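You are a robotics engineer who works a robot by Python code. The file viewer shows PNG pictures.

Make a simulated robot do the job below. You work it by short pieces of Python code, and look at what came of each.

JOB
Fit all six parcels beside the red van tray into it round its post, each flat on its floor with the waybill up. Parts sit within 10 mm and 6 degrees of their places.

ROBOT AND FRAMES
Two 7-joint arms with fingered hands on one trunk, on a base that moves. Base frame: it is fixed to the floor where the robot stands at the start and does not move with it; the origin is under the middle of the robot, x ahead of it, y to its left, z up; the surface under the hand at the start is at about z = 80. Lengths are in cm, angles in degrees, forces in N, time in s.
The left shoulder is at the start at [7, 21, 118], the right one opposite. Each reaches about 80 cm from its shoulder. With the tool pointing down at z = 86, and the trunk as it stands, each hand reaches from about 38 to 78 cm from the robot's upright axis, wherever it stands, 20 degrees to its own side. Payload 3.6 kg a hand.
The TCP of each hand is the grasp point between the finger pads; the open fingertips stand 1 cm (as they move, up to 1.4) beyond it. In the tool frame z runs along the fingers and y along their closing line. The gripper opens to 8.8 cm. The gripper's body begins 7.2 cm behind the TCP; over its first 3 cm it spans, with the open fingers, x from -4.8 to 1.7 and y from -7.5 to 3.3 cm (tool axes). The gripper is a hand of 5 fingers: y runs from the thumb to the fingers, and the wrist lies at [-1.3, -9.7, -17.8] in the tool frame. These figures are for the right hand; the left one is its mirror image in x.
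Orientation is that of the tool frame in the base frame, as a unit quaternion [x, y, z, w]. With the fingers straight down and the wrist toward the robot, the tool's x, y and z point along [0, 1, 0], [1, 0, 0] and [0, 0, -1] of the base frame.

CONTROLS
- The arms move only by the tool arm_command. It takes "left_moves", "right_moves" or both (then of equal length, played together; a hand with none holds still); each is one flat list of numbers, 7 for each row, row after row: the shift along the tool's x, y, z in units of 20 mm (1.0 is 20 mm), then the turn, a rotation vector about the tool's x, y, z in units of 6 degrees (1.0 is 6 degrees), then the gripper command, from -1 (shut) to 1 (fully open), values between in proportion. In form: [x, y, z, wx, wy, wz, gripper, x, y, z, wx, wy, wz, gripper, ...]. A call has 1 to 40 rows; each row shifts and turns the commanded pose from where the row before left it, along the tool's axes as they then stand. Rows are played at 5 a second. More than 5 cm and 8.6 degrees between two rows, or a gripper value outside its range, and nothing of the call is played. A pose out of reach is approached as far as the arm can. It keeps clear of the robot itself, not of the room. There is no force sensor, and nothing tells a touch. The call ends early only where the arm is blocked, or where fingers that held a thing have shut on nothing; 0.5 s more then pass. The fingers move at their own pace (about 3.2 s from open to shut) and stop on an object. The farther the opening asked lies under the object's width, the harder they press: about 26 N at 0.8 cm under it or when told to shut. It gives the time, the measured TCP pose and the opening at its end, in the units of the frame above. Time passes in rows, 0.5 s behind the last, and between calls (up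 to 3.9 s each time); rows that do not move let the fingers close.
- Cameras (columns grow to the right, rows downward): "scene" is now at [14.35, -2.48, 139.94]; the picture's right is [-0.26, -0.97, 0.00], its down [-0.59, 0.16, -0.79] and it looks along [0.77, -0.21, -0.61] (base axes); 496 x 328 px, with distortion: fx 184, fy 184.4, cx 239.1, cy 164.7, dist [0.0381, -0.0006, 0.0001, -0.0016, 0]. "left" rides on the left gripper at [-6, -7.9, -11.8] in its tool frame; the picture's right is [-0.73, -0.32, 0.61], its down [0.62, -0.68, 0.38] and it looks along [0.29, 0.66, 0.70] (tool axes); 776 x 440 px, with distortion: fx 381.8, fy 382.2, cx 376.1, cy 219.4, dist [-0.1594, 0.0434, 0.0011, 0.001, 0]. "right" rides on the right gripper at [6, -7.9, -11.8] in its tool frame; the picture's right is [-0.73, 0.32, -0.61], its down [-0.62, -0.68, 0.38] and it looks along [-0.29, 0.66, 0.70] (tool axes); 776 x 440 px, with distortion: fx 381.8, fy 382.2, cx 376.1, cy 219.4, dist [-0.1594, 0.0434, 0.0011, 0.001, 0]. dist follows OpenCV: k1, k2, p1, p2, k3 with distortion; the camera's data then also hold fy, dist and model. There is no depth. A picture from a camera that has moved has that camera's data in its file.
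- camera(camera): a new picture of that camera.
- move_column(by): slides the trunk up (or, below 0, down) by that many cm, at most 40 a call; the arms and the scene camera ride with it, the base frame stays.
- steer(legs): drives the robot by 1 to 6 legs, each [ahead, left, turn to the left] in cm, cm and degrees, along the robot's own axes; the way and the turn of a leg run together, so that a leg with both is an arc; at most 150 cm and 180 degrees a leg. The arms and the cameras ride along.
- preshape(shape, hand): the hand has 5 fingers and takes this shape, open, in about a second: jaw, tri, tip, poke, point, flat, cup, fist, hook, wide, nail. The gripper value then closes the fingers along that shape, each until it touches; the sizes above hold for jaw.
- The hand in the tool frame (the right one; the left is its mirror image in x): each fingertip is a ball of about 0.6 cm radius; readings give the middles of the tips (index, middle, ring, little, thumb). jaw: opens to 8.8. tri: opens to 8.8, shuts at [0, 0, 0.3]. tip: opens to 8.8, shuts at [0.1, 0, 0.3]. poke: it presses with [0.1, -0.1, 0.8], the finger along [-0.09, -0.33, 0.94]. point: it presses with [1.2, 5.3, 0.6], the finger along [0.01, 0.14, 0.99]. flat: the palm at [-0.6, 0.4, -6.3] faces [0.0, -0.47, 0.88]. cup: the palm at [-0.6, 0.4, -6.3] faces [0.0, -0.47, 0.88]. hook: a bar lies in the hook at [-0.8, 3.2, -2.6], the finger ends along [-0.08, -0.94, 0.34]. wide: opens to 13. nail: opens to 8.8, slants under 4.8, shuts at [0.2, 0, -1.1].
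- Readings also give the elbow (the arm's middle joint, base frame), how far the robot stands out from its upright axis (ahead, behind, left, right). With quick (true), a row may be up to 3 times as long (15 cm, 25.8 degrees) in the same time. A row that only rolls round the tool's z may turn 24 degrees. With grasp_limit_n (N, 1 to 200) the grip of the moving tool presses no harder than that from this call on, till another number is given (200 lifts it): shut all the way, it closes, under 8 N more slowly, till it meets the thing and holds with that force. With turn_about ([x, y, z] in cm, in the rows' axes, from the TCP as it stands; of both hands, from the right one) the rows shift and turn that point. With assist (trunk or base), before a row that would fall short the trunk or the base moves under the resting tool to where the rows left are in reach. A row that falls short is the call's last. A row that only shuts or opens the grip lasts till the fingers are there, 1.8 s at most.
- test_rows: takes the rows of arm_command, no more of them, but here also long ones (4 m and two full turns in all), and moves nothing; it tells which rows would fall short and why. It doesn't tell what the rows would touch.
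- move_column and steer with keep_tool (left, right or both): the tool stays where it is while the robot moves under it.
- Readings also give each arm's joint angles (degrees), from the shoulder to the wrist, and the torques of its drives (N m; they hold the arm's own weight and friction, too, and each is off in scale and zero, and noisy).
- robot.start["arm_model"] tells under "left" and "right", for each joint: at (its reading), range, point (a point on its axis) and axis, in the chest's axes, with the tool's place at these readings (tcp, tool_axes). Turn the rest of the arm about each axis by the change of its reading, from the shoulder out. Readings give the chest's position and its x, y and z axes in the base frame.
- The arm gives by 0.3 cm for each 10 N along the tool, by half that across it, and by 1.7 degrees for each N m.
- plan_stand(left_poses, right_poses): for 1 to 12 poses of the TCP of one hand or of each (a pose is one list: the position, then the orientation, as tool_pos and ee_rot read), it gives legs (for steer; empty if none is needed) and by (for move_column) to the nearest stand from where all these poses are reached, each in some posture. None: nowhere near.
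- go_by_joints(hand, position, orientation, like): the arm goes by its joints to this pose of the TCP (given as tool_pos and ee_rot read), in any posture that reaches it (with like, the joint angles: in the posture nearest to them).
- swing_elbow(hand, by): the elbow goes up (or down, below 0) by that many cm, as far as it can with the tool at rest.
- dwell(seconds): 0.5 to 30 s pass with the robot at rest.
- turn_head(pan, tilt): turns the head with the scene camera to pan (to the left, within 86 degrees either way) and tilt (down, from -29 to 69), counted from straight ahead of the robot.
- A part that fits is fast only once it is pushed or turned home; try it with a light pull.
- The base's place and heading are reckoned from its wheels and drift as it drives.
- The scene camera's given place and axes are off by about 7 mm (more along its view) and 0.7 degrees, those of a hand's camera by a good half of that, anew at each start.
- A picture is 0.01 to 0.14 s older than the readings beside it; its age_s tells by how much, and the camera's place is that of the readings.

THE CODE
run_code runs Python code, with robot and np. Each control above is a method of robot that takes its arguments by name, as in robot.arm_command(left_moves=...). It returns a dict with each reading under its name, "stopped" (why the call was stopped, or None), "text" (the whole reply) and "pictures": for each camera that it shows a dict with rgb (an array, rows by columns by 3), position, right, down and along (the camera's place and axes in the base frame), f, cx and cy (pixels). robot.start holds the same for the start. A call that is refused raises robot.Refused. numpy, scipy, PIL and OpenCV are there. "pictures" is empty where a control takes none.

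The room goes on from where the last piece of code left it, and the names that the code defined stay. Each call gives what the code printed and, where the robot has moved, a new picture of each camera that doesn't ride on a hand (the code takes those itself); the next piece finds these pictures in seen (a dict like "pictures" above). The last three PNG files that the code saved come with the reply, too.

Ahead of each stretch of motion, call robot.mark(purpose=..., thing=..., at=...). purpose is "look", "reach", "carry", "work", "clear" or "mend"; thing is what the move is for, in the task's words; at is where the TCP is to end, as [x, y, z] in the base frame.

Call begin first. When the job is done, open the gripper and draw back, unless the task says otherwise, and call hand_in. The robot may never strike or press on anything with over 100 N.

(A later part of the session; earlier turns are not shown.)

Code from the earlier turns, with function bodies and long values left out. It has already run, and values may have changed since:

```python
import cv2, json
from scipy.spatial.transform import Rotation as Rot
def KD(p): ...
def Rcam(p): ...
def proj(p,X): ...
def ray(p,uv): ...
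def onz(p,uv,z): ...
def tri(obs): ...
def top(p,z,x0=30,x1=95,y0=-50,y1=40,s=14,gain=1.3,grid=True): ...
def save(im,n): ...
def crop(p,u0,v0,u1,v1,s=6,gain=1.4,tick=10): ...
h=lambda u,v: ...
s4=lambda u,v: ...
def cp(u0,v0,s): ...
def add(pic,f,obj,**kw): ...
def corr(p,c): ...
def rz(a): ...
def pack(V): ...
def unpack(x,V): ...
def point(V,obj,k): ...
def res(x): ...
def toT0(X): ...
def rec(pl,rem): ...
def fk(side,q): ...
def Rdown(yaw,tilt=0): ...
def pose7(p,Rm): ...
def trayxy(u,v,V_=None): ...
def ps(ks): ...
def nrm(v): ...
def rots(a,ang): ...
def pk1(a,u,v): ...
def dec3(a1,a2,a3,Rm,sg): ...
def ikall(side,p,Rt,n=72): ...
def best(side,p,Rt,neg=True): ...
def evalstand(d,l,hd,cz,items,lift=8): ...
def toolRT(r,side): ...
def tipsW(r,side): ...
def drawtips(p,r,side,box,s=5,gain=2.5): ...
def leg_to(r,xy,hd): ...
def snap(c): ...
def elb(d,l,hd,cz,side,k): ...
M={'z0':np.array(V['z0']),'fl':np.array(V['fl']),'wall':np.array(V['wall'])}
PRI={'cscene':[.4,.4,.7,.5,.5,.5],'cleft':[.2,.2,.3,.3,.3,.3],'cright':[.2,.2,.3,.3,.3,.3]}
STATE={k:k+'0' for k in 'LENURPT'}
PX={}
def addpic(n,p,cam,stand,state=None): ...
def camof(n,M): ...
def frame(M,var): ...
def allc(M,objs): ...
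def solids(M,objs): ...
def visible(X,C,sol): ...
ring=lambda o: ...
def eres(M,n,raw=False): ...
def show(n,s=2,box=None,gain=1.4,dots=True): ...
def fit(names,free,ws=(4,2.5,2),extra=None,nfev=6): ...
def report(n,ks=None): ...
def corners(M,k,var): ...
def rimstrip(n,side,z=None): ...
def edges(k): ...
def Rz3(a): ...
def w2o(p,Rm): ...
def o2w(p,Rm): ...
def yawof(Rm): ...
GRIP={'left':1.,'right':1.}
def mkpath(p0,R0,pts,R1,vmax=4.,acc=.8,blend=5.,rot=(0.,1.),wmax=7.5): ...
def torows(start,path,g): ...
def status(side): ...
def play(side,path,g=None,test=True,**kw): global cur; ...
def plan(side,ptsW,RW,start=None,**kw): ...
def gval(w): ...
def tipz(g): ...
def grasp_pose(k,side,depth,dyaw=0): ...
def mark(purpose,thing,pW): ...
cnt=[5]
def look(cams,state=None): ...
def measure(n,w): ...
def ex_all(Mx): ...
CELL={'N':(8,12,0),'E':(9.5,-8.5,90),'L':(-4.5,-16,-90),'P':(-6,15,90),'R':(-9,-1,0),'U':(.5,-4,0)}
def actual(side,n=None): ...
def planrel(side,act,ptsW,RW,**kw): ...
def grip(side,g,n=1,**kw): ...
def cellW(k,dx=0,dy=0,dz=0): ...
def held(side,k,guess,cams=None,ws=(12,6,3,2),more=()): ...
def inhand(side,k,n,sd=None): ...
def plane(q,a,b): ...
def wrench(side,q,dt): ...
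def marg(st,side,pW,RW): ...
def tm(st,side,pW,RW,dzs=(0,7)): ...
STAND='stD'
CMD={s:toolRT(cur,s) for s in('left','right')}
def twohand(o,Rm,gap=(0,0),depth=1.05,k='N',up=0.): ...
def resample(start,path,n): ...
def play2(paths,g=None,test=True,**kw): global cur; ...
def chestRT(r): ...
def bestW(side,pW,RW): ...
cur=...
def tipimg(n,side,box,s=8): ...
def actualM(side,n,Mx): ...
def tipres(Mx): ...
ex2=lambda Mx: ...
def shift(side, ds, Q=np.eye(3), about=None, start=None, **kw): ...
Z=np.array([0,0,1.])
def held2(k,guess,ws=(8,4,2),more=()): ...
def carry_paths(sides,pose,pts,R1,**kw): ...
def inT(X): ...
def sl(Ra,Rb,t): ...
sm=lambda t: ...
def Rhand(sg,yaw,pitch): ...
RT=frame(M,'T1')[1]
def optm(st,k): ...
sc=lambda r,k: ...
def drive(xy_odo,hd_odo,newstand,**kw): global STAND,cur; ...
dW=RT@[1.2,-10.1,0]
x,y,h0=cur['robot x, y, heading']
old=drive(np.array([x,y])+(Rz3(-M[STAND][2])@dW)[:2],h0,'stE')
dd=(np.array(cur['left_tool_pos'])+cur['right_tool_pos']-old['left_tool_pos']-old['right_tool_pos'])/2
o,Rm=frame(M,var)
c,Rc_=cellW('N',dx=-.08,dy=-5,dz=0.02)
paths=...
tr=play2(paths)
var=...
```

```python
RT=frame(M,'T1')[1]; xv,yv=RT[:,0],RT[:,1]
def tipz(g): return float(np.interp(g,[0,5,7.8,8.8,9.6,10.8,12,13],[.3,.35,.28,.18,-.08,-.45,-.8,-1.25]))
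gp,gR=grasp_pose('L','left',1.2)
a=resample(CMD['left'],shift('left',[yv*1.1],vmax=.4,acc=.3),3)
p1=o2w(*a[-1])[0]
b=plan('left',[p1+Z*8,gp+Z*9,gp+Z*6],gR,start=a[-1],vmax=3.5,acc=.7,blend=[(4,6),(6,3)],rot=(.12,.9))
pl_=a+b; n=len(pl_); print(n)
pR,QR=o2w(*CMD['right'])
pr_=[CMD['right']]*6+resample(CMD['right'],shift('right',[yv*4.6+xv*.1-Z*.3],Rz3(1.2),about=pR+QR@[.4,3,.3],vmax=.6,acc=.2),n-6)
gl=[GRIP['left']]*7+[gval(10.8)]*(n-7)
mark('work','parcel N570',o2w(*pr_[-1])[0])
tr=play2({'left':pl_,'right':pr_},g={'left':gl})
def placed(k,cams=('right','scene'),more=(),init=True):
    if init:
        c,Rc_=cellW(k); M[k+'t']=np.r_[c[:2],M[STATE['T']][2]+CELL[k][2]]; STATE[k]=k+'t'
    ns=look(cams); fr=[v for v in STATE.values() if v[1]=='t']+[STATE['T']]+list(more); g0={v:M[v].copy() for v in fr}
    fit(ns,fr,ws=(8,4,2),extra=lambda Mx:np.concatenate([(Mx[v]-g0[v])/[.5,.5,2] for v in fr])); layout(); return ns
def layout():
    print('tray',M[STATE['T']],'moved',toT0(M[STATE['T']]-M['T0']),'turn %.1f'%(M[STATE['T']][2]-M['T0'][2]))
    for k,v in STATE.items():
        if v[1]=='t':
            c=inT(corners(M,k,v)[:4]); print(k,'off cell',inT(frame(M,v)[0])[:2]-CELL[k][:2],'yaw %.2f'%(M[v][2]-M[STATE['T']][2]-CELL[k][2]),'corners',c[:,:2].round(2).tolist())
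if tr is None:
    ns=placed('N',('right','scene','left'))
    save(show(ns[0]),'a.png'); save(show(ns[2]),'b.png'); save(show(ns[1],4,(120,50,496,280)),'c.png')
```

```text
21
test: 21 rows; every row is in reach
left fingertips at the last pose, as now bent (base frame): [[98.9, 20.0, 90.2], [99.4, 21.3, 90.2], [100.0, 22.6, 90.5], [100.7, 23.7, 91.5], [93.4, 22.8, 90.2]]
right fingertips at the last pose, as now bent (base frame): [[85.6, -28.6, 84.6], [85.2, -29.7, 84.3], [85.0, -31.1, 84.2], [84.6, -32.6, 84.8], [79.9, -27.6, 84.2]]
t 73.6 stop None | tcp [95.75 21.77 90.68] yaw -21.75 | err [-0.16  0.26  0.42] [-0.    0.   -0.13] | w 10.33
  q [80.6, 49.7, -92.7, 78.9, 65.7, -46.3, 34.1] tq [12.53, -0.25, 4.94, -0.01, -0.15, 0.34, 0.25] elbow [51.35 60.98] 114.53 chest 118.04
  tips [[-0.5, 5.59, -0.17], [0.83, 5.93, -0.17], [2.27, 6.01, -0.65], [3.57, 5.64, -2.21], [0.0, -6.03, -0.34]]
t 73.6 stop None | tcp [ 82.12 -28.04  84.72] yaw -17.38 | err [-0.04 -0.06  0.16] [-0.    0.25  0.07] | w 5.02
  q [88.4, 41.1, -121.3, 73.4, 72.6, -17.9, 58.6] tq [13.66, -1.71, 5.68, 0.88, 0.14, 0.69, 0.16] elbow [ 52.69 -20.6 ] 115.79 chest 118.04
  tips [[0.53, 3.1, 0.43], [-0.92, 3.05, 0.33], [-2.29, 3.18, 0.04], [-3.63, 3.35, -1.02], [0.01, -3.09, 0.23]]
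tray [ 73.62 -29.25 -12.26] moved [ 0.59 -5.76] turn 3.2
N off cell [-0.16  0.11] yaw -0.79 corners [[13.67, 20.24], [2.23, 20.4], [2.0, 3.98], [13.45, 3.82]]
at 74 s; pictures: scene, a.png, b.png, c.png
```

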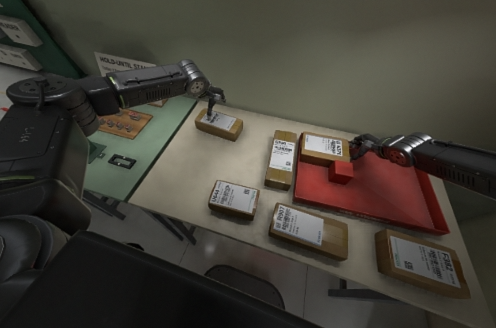

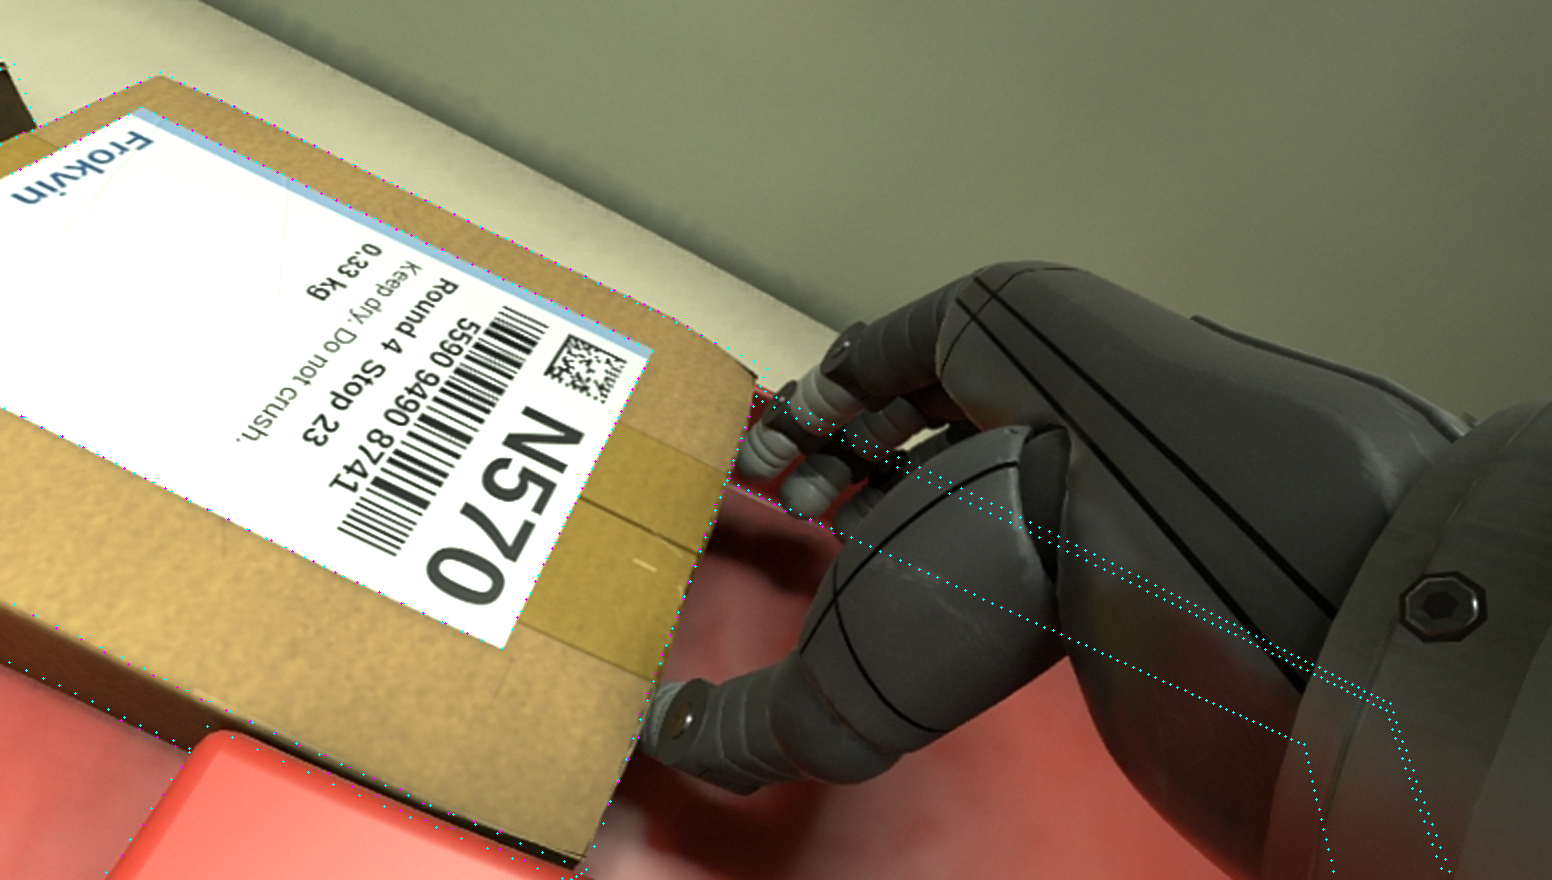

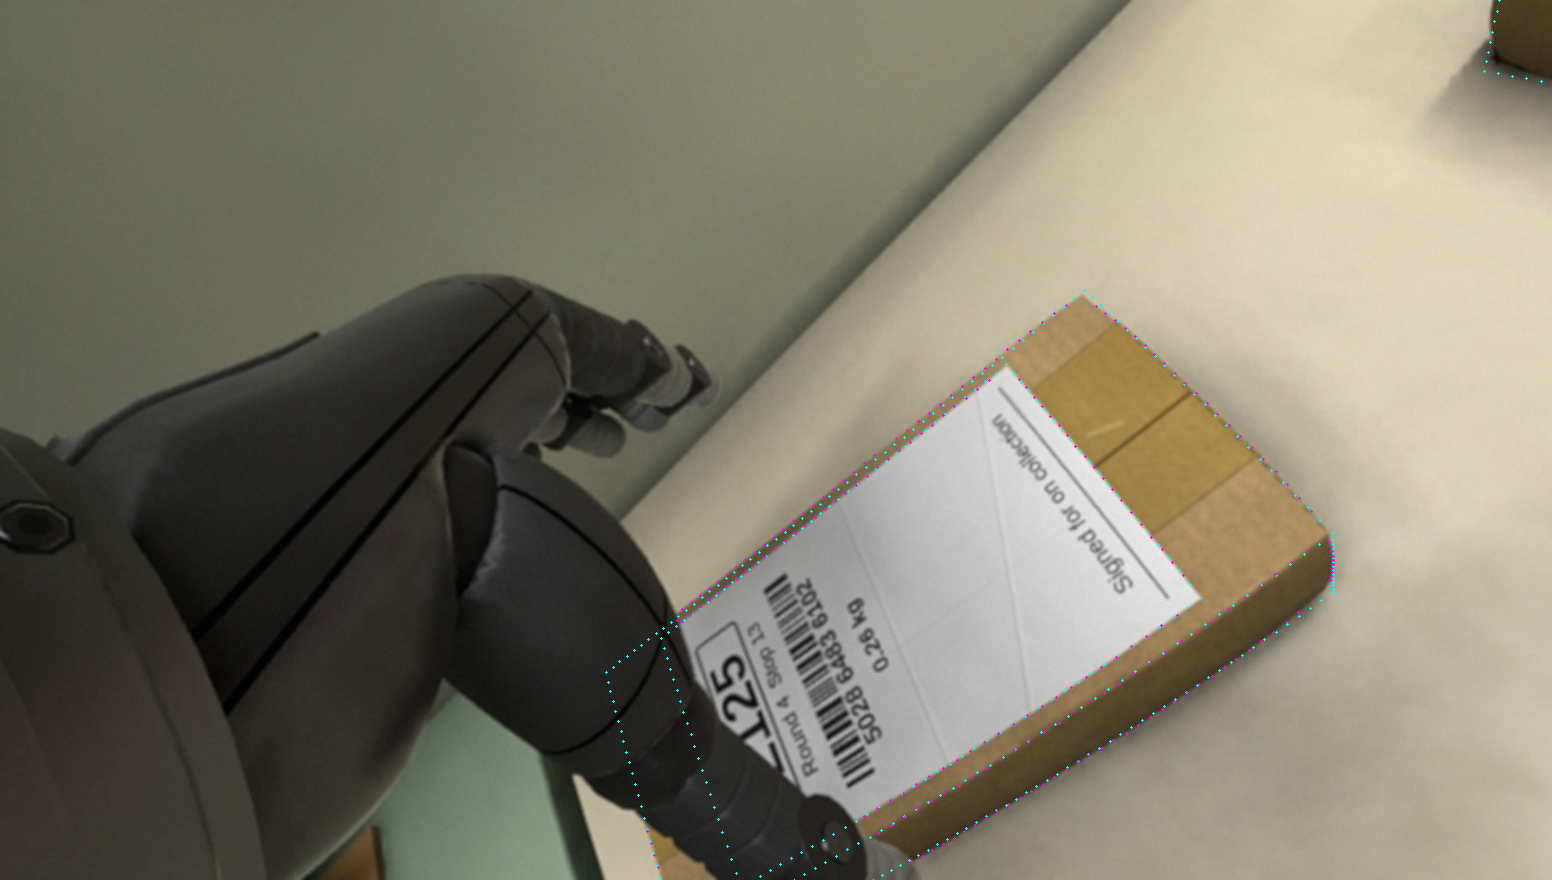

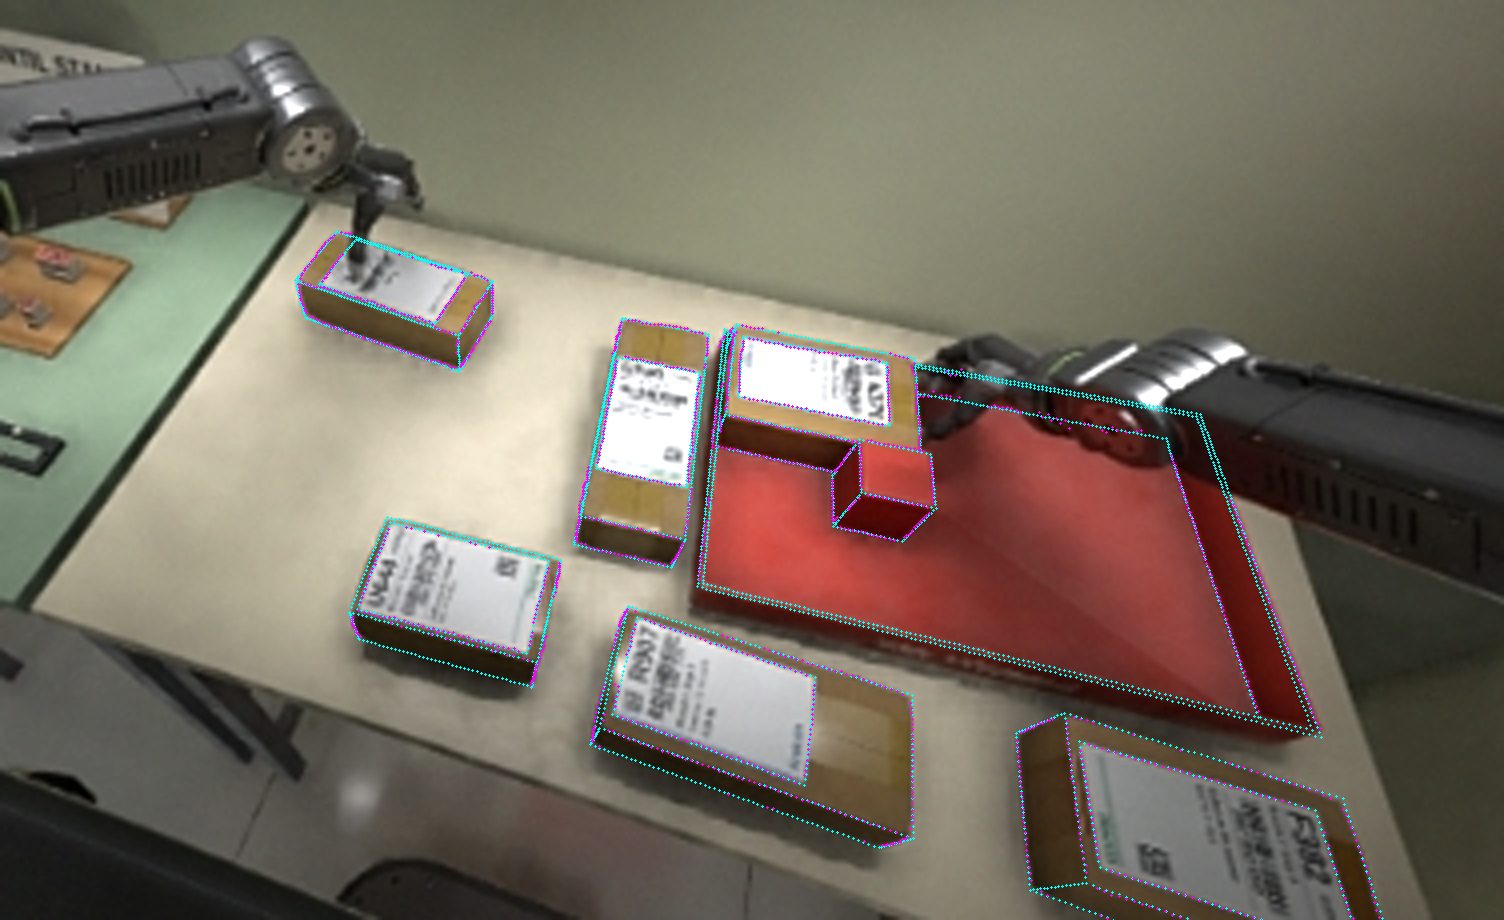

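```python
gp,gR=grasp_pose('E','right',1.05,90); mark('reach','parcel E836',gp)
p0=o2w(*CMD['right'])[0]
path=plan('right',[p0-yv*.7+Z*.3,p0-yv*.7+Z*8,gp+Z*8.5,gp+Z*5],gR,vmax=3.5,acc=.7,blend=[(.4,.4),(4,5),(5,3)],rot=(.13,.92))
tr=play2({'right':path},g={'right':[GRIP['right']]*5+[1.]*(len(path)-5)})
if tr is None:
    cur=robot.preshape(shape='wide',hand='right'); GRIP['right']=1.; status('right')
    ns=placed('N',('right','scene','left'),more=['E1'],init=False); print(M['E1'],[M['j'+n] for n in ns],inT(corners(M,'E','E1')[:4]))
    save(show(ns[0]),'a.png'); save(show(ns[2]),'b.png'); save(show(ns[1],4,(120,50,496,280)),'c.png')
```

```text
test: 21 rows; every row is in reach
right fingertips at the last pose, as now bent (base frame): [[80.2, 0.0, 89.0], [81.5, -0.3, 89.1], [82.9, -0.5, 89.4], [84.2, -0.6, 90.4], [79.3, -6.1, 89.2]]
t 78.5 stop None | tcp [79.48 -2.99 89.48] yaw 77.98 | err [0.01 0.05 0.23] [0.05 0.46 0.07] | w 8.13
  q [80.7, 19.1, -94.5, 65.6, 117.0, -56.9, -59.4] tq [15.18, 0.51, 5.57, 1.31, 0.51, 0.11, 0.05] elbow [ 57.34 -10.1 ] 112.98 chest 118.06
  tips [[0.46, 4.67, 0.33], [-0.86, 4.97, 0.2], [-2.3, 4.96, 0.13], [-3.5, 4.68, -1.61], [-0.01, -4.95, 0.09]]
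t 79.5 stop None | tcp [79.48 -3.   89.49] yaw 77.98 | err [0.01 0.04 0.24] [0.05 0.46 0.07] | w 12.83
  q [80.7, 19.1, -94.5, 65.6, 117.0, -56.9, -59.4] tq [15.49, -0.09, 5.65, 1.1, 0.5, 0.12, 0.04] elbow [ 57.34 -10.1 ] 112.98 chest 118.06
  tips [[0.52, 6.92, -1.14], [-0.86, 6.87, -1.0], [-2.31, 6.79, -1.11], [-3.84, 6.21, -2.81], [0.0, -6.98, -1.25]]
tray [ 73.68 -29.28 -12.12] moved [ 0.67 -5.77] turn 3.4
N off cell [-0.26  0.14] yaw -1.01 corners [[13.61, 20.25], [2.17, 20.46], [1.88, 4.04], [13.32, 3.83]]
[ 79.74  -3.05 -11.83] [array([-0.13, -0.03,  0.04,  0.07, -0.06,  0.08]), array([ 0.01, -0.03,  0.06,  0.03, -0.04, -0.05]), array([-0.03,  0.06, -0.04, -0.05, -0.01, -0.  ])] [[ 12.04  31.22   5.01]
 [-11.26  31.1    5.01]
 [-11.22  22.61   5.01]
 [ 12.09  22.73   5.01]]
at 79 s; pictures: scene, a.png, b.png, c.png
```

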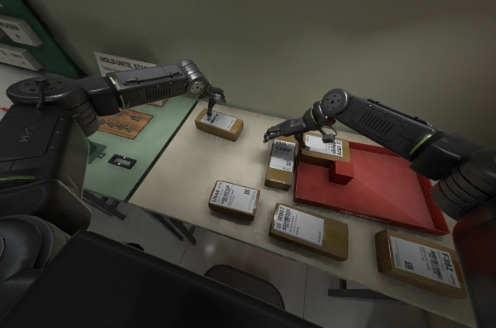

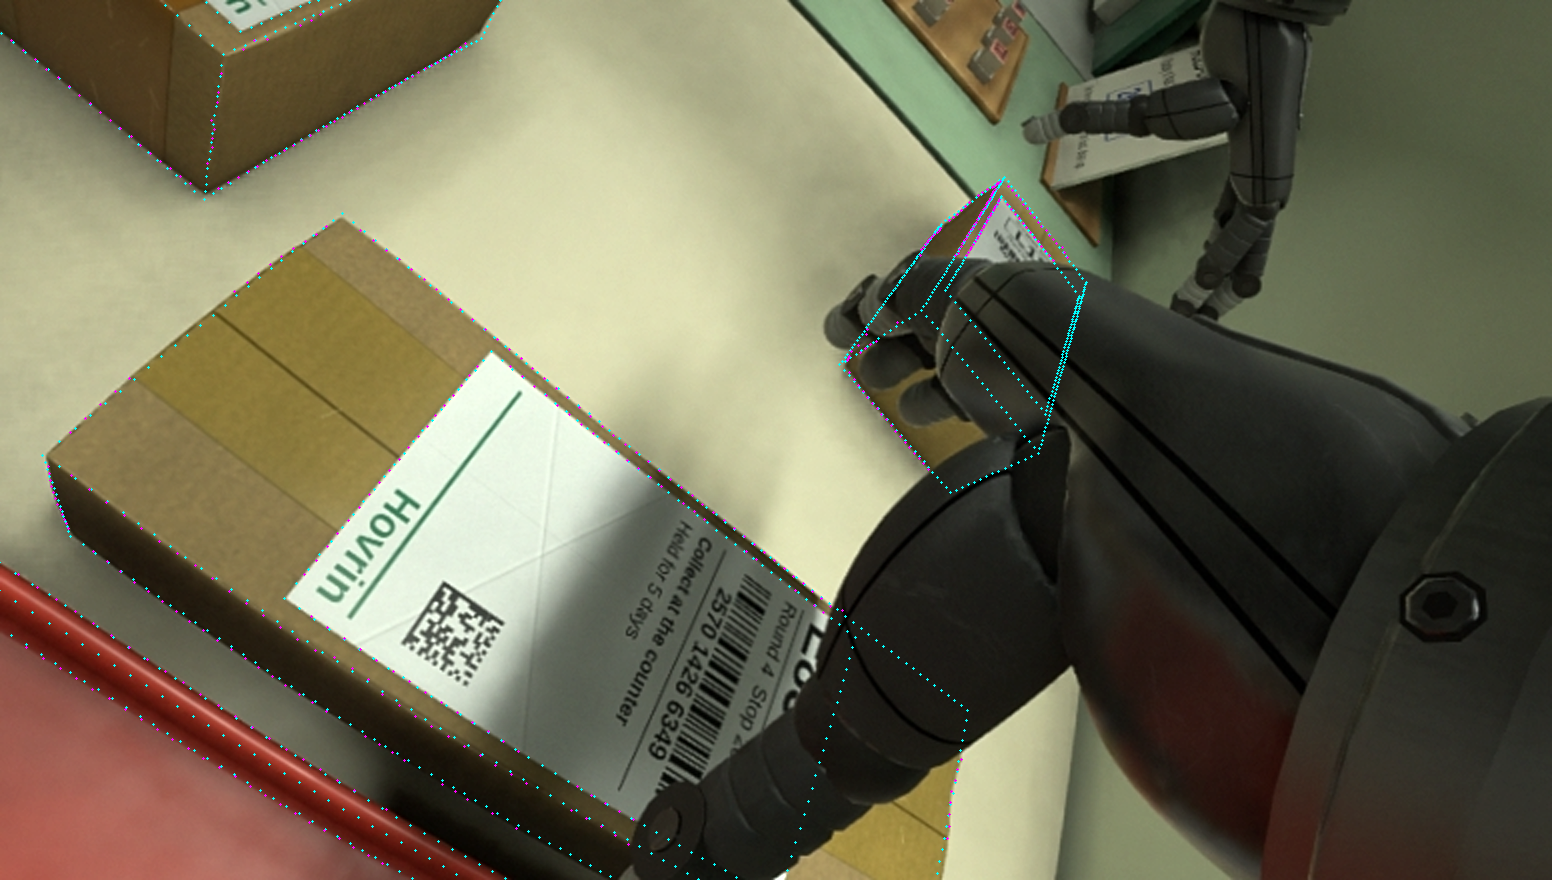

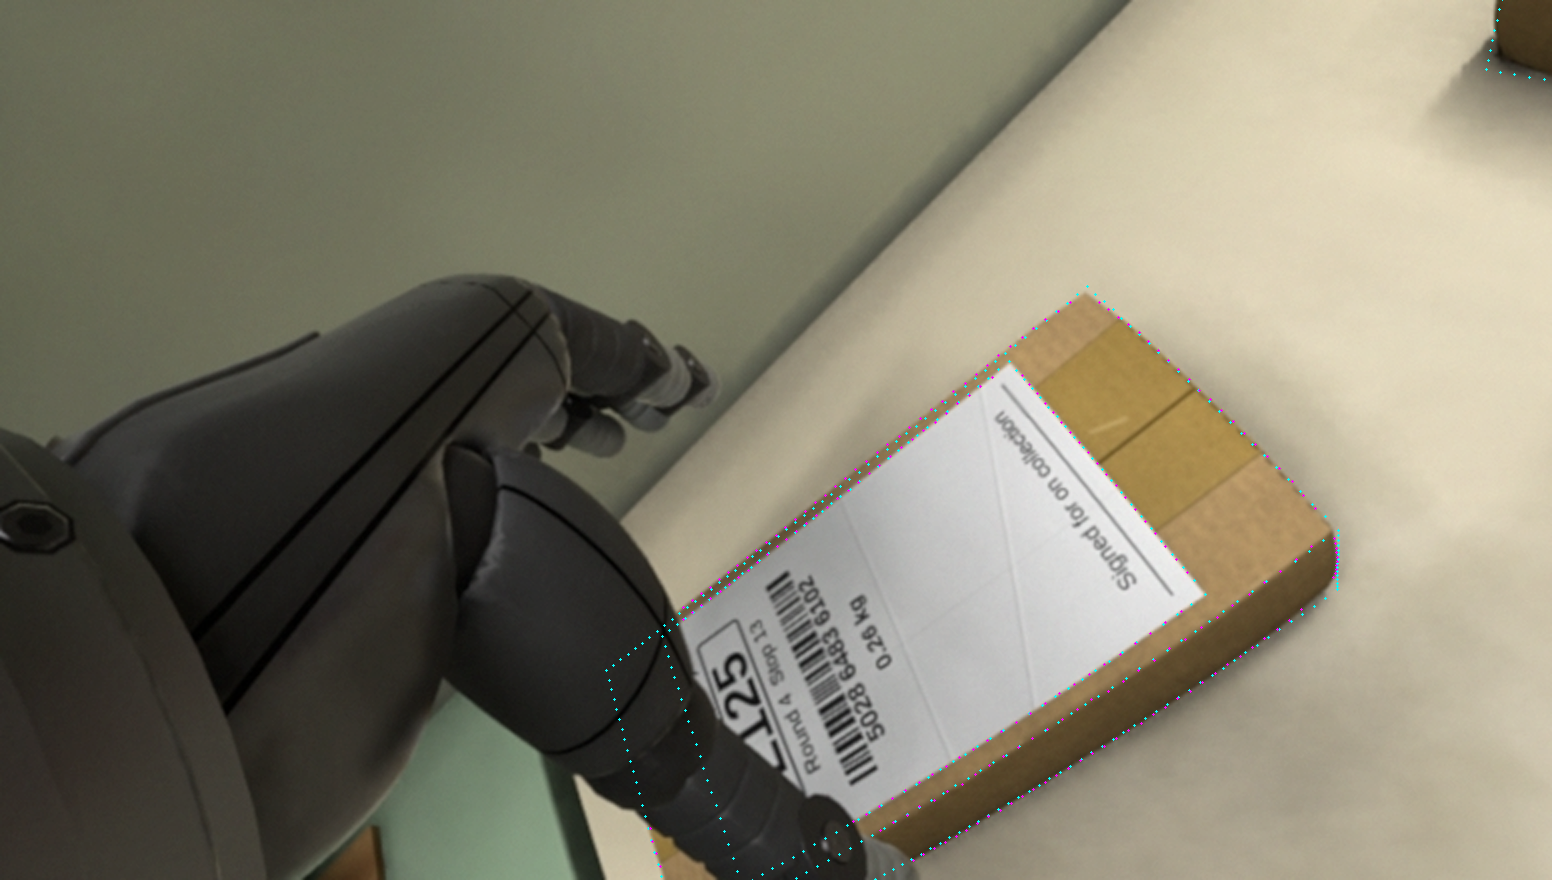

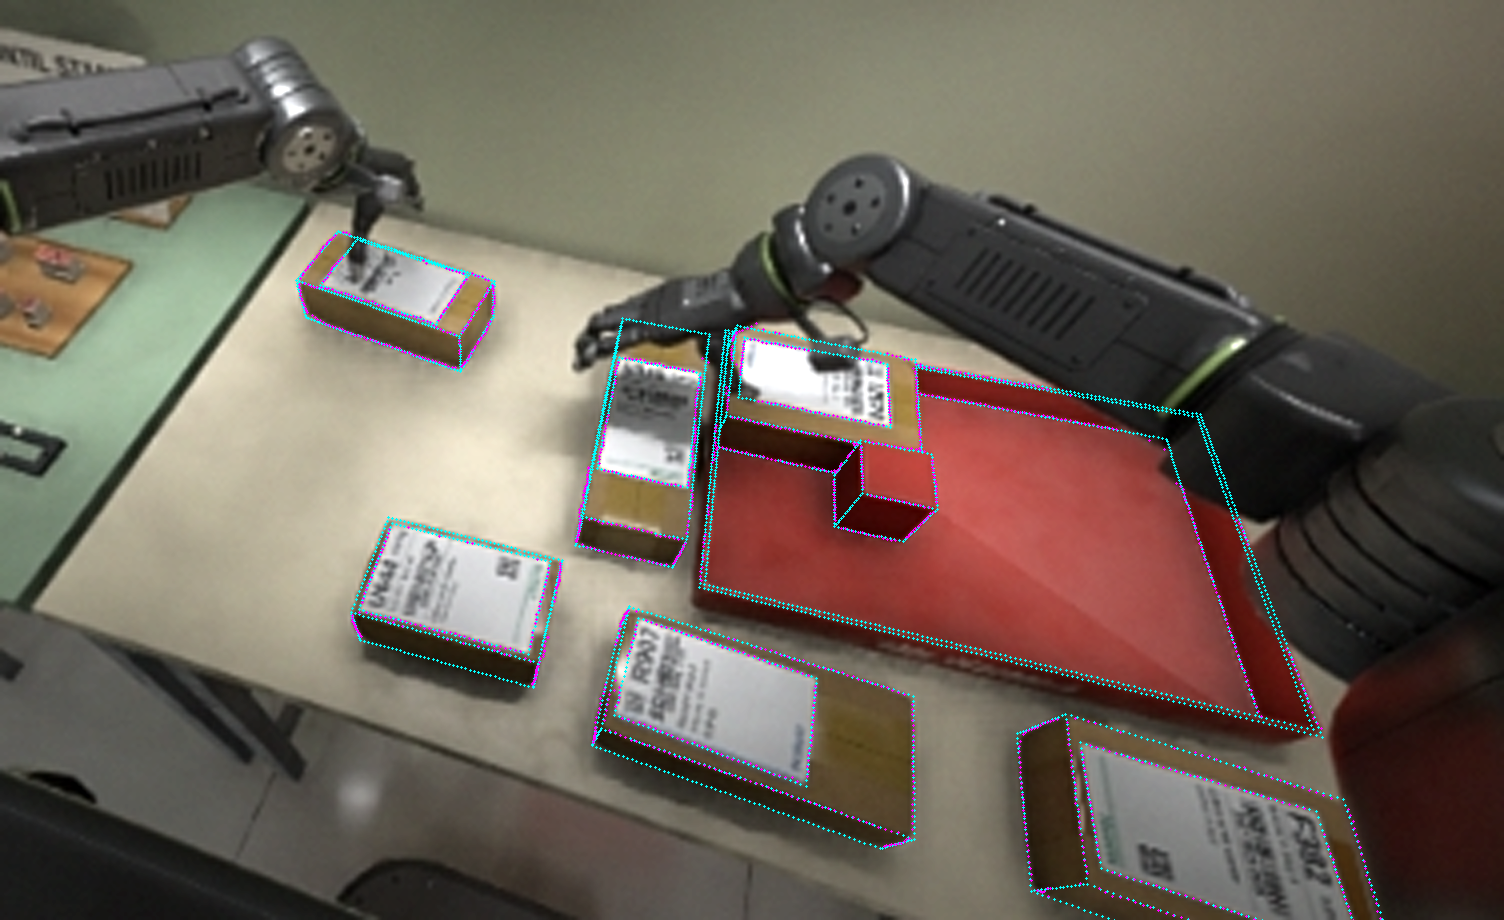

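```python
aL=actual('left',ns[2]); q=camof(ns[0],M); s_=50
yy,zz=np.meshgrid(np.arange(-10,10,1/s_),np.arange(-12,3,1/s_))
uv=proj(q,aL[0]+np.stack([yy*0-.3,yy,zz],-1)@aL[1].T).astype(np.float32)
im=np.clip(cv2.remap(PX[ns[0]]['p']['rgb'],uv[...,0],uv[...,1],cv2.INTER_CUBIC)*2.2,0,255).astype(np.uint8)
for a_ in range(20):
    for b_ in range(15): cv2.circle(im,(a_*s_,b_*s_),4 if (a_==10 or b_==12) else 2,(0,255,255),-1)
for t_ in cur['left_fingertips']: cv2.circle(im,(int((t_[1]+10)*s_),int((t_[2]+12)*s_)),30,(255,0,255),1)
save(im,'c.png')
def descend(side,n,gp,gR,w,k=.7):
    a=actual(side,n); cp_,cR=o2w(*CMD[side]); e=a[0]-cp_; print('offset',e)
    t=gp-k*e
    return play2({side:plan(side,[t+Z*2.5,t],gR@a[1].T@cR,vmax=1.2,acc=.35,blend=[(1.5,1.)])},g={side:gval(w)})
def gripcheck(side,k,guess,more=()):
    ns=look([side,'scene']); var=k+'h'+str(cnt[0]); M[var]=np.r_[guess[0],Rot.from_matrix(guess[1]).as_euler('xyz',degrees=True)]
    for n in ns: PX[n]['objs'][k]=var
    g0={v:M[v].copy() for v in [var]+list(more)}
    sd=fit(ns,[var]+list(more),ws=(12,6,3,2),extra=lambda Mx:np.concatenate([(Mx[v]-g0[v])/([1,1,1,5,5,5] if v==var else [.2,.2,.5]) for v in g0]))
    inhand(side,k,ns[0],sd[var]); a=actual(side,ns[0]); o,Rm=frame(M,var); tw=a[0]+np.array(cur[side+'_fingertips'])@a[1].T
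    print('tips in parcel',((tw-o)@Rm).round(2).tolist(),'half',M['sh'+k][:2]/2,'h',M['sh'+k][2]); print('tips in tray',inT(tw).round(2).tolist()); print('bottom in tray',inT(corners(M,k,var)[4:8]).round(2).tolist())
    save(show(ns[0]),'a.png'); save(show(ns[1],4,(120,50,496,280)),'b.png'); return ns,var
gp,gR=grasp_pose('E','right',1.15,90)
tr=descend('right',ns[0],gp,gR,9.7)
if tr is None:
    grip('right',-1,1,grasp_limit_n=20)
    ns,var=gripcheck('right','E',frame(M,'E1'))
```

```text
offset [-0.11  0.08  0.14]
test: 8 rows; every row is in reach
right fingertips at the last pose, as now bent (base frame): [[81.1, 3.8, 85.3], [82.4, 3.5, 85.2], [83.8, 3.0, 85.3], [85.1, 2.1, 87.0], [78.6, -10.0, 85.5]]
t 81.8 stop None | tcp [79.85 -3.07 84.28] yaw 77.98 | err [ 0.28 -0.02  0.22] [-0.04  0.24 -0.12] | w 9.82
  q [75.6, 16.6, -95.5, 59.7, 116.9, -53.9, -65.2] tq [14.4, 0.09, 3.98, 0.88, 0.1, 0.06, 0.02] elbow [57.16 -8.68] 110.23 chest 118.06
  tips [[0.53, 5.24, -0.07], [-0.87, 5.44, 0.05], [-2.29, 5.54, -0.24], [-3.7, 5.34, -1.88], [0.0, -5.6, -0.11]]
t 83.3 stop None | tcp [79.86 -3.04 84.31] yaw 77.98 | err [0.29 0.01 0.25] [ 0.2   0.33 -0.12] | w 8.68
  q [75.5, 16.6, -95.3, 59.6, 117.0, -53.9, -65.5] tq [12.77, 1.25, 3.39, 0.79, -0.2, -0.22, -0.04] elbow [57.3 -8.6] 110.43 chest 118.04
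  tips [[0.54, 5.06, 0.2], [-0.91, 4.65, 0.26], [-2.29, 4.67, -0.05], [-3.62, 4.22, -1.32], [-0.08, -5.08, 0.08]]
Eh22 [ 79.67  -3.1   80.07  -0.37   0.15 -11.95] sd [0.03 0.02 0.03 0.19 0.16 0.13] 
  top centre in tool [ 0.15  0.06 -0.81] up in tool (deg) [-0.31  0.52] yaw rel -89.85 j [-0.07  0.09 -0.06 -0.01 -0.    0.1 ]
  from its cell (far,left,up) [-9.14 35.35 -0.54] rot [ -0.41  -0.17 -89.83]
tips in parcel [[-0.37, 5.01, 4.05], [1.07, 4.59, 3.99], [2.45, 4.61, 4.31], [3.78, 4.14, 5.58], [0.22, -5.14, 4.08]] half [11.65  4.25] h 5.014034809380442
tips in tray [[-0.02, 31.88, 4.0], [1.43, 31.47, 3.95], [2.81, 31.49, 4.26], [4.13, 31.04, 5.53], [0.6, 21.74, 4.1]]
bottom in tray [[12.0, 31.13, -0.07], [-11.31, 31.06, -0.01], [-11.28, 22.57, 0.05], [12.02, 22.64, -0.01]]
at 83 s; pictures: scene, c.png, a.png, b.png
```

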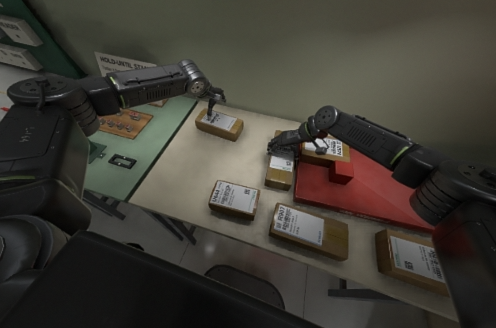

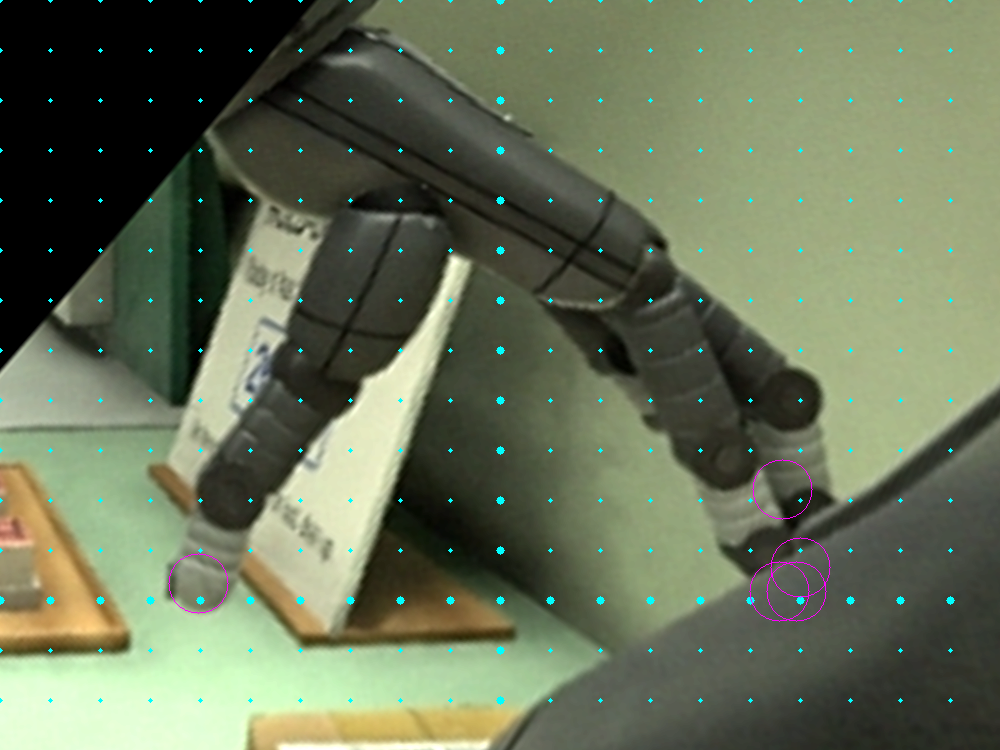

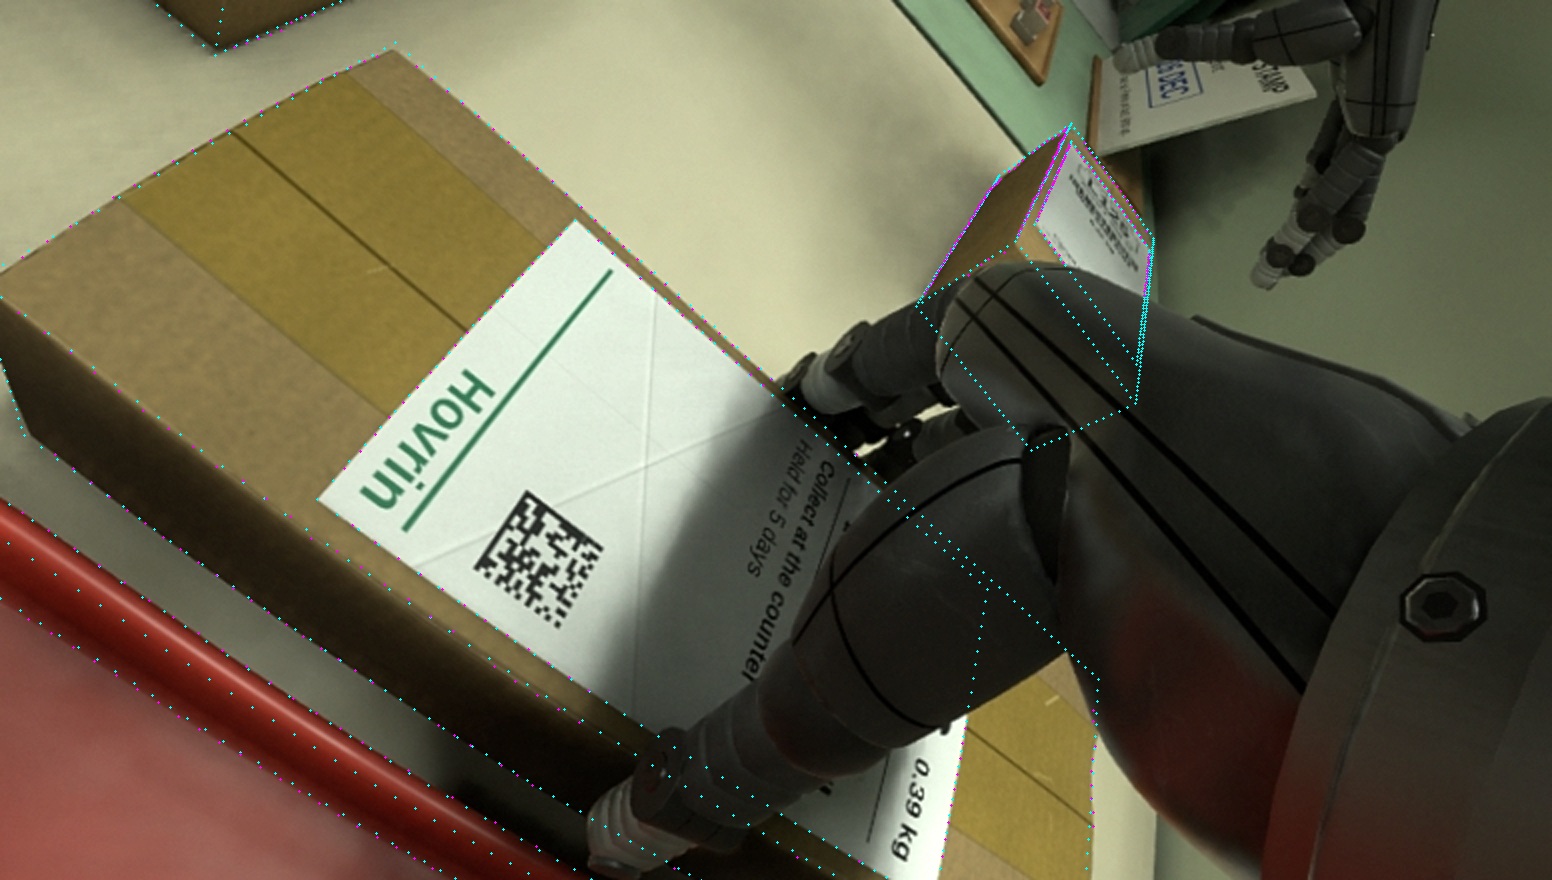

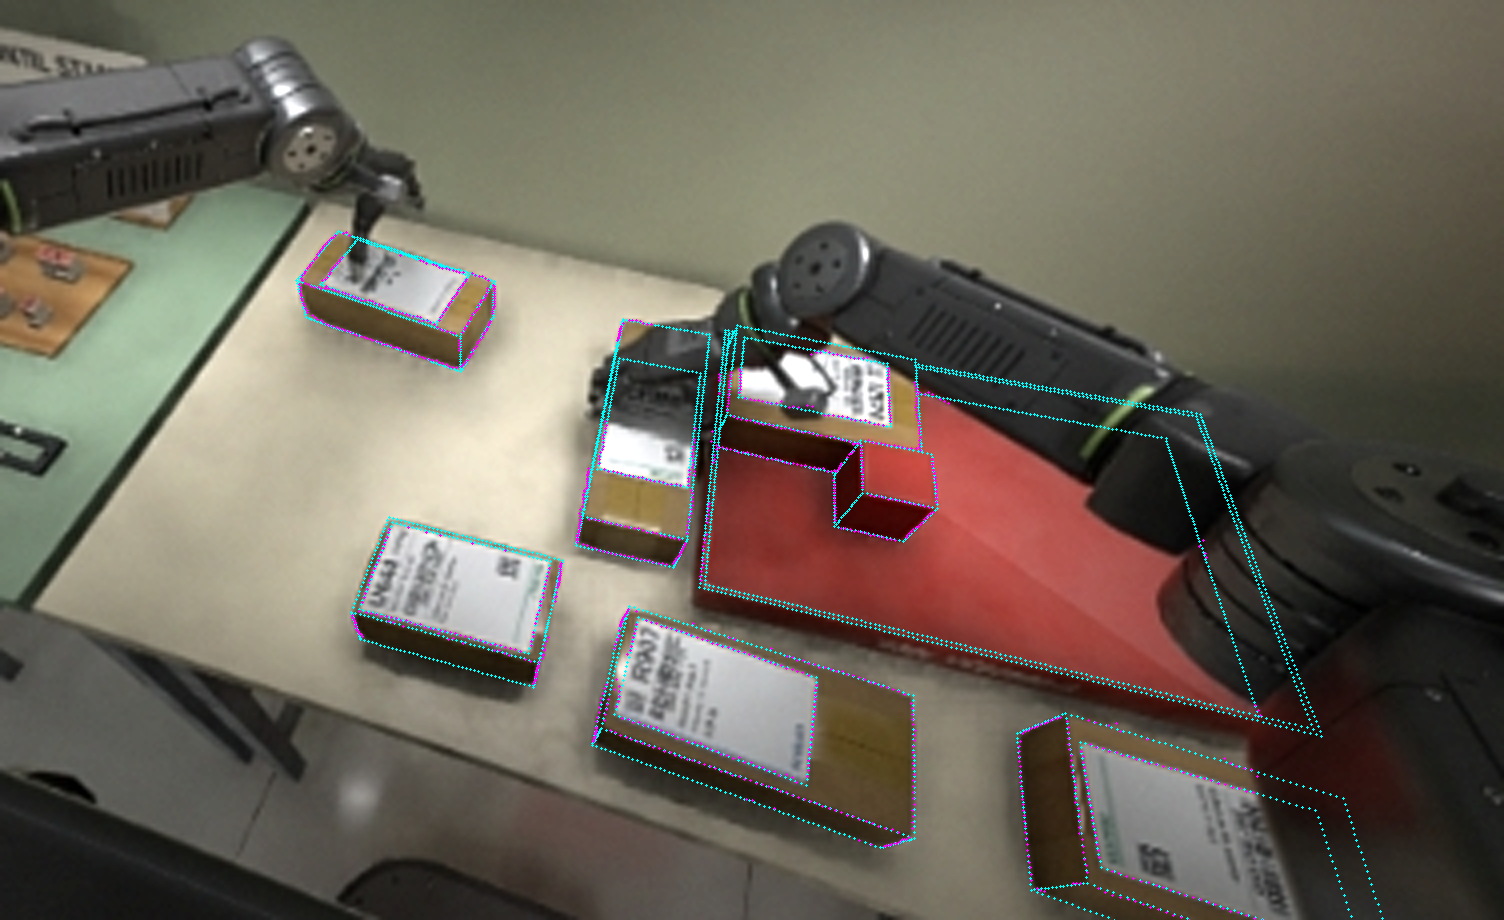

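```python
CELL['E']=(9.5,-8.5,-90)
mark('carry','parcel E836',cellW('E',dz=4.2)[0])
o,Rm=frame(M,var)
play('right',shift('right',[2.5*Z],vmax=.8,acc=.3),test=False)
ns,var=gripcheck('right','E',(o+2.2*Z,Rm))
```

```text
t 85.2 stop stopped in row 6 (right hand): the held thing left the tool; the commanded pose is now the measured one | tcp [79.73 -2.96 86.63] yaw 77.98 | err [0. 0. 0.] [0. 0. 0.] | w 6.79
  q [78.6, 17.9, -96.5, 63.2, 117.7, -54.1, -62.6] tq [15.74, -0.55, 5.4, 0.88, 0.49, 0.07, 0.02] elbow [57.36 -9.26] 111.59 chest 117.96
  tips [[0.49, 3.88, 0.5], [-0.92, 3.32, 0.28], [-2.31, 4.22, 0.0], [-3.56, 3.46, -0.9], [-0.06, -3.88, 0.32]]
Eh23 [ 79.59  -3.14  80.11  -0.3   -0.04 -12.07] sd [0.03 0.03 0.03 0.21 0.16 0.13] 
  top centre in tool [ 0.03 -0.15  1.43] up in tool (deg) [-0.07  0.23] yaw rel -90.04 j [-0.08 -0.01  0.02 -0.04 -0.13  0.06]
  from its cell (far,left,up) [-9.21 35.3  -0.5 ] rot [-0.27  0.2  90.05]
tips in parcel [[-0.47, 4.03, 5.96], [0.94, 3.47, 6.18], [2.33, 4.37, 6.46], [3.58, 3.6, 7.36], [0.09, -3.73, 6.11]] half [11.65  4.25] h 5.014034809380442
tips in tray [[-0.19, 30.86, 5.97], [1.22, 30.3, 6.19], [2.61, 31.2, 6.47], [3.86, 30.45, 7.38], [0.37, 23.1, 6.16]]
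bottom in tray [[11.94, 31.06, 0.02], [-11.37, 31.04, -0.0], [-11.36, 22.55, 0.04], [11.94, 22.57, 0.06]]
at 85 s; pictures: scene, a.png, b.png
```

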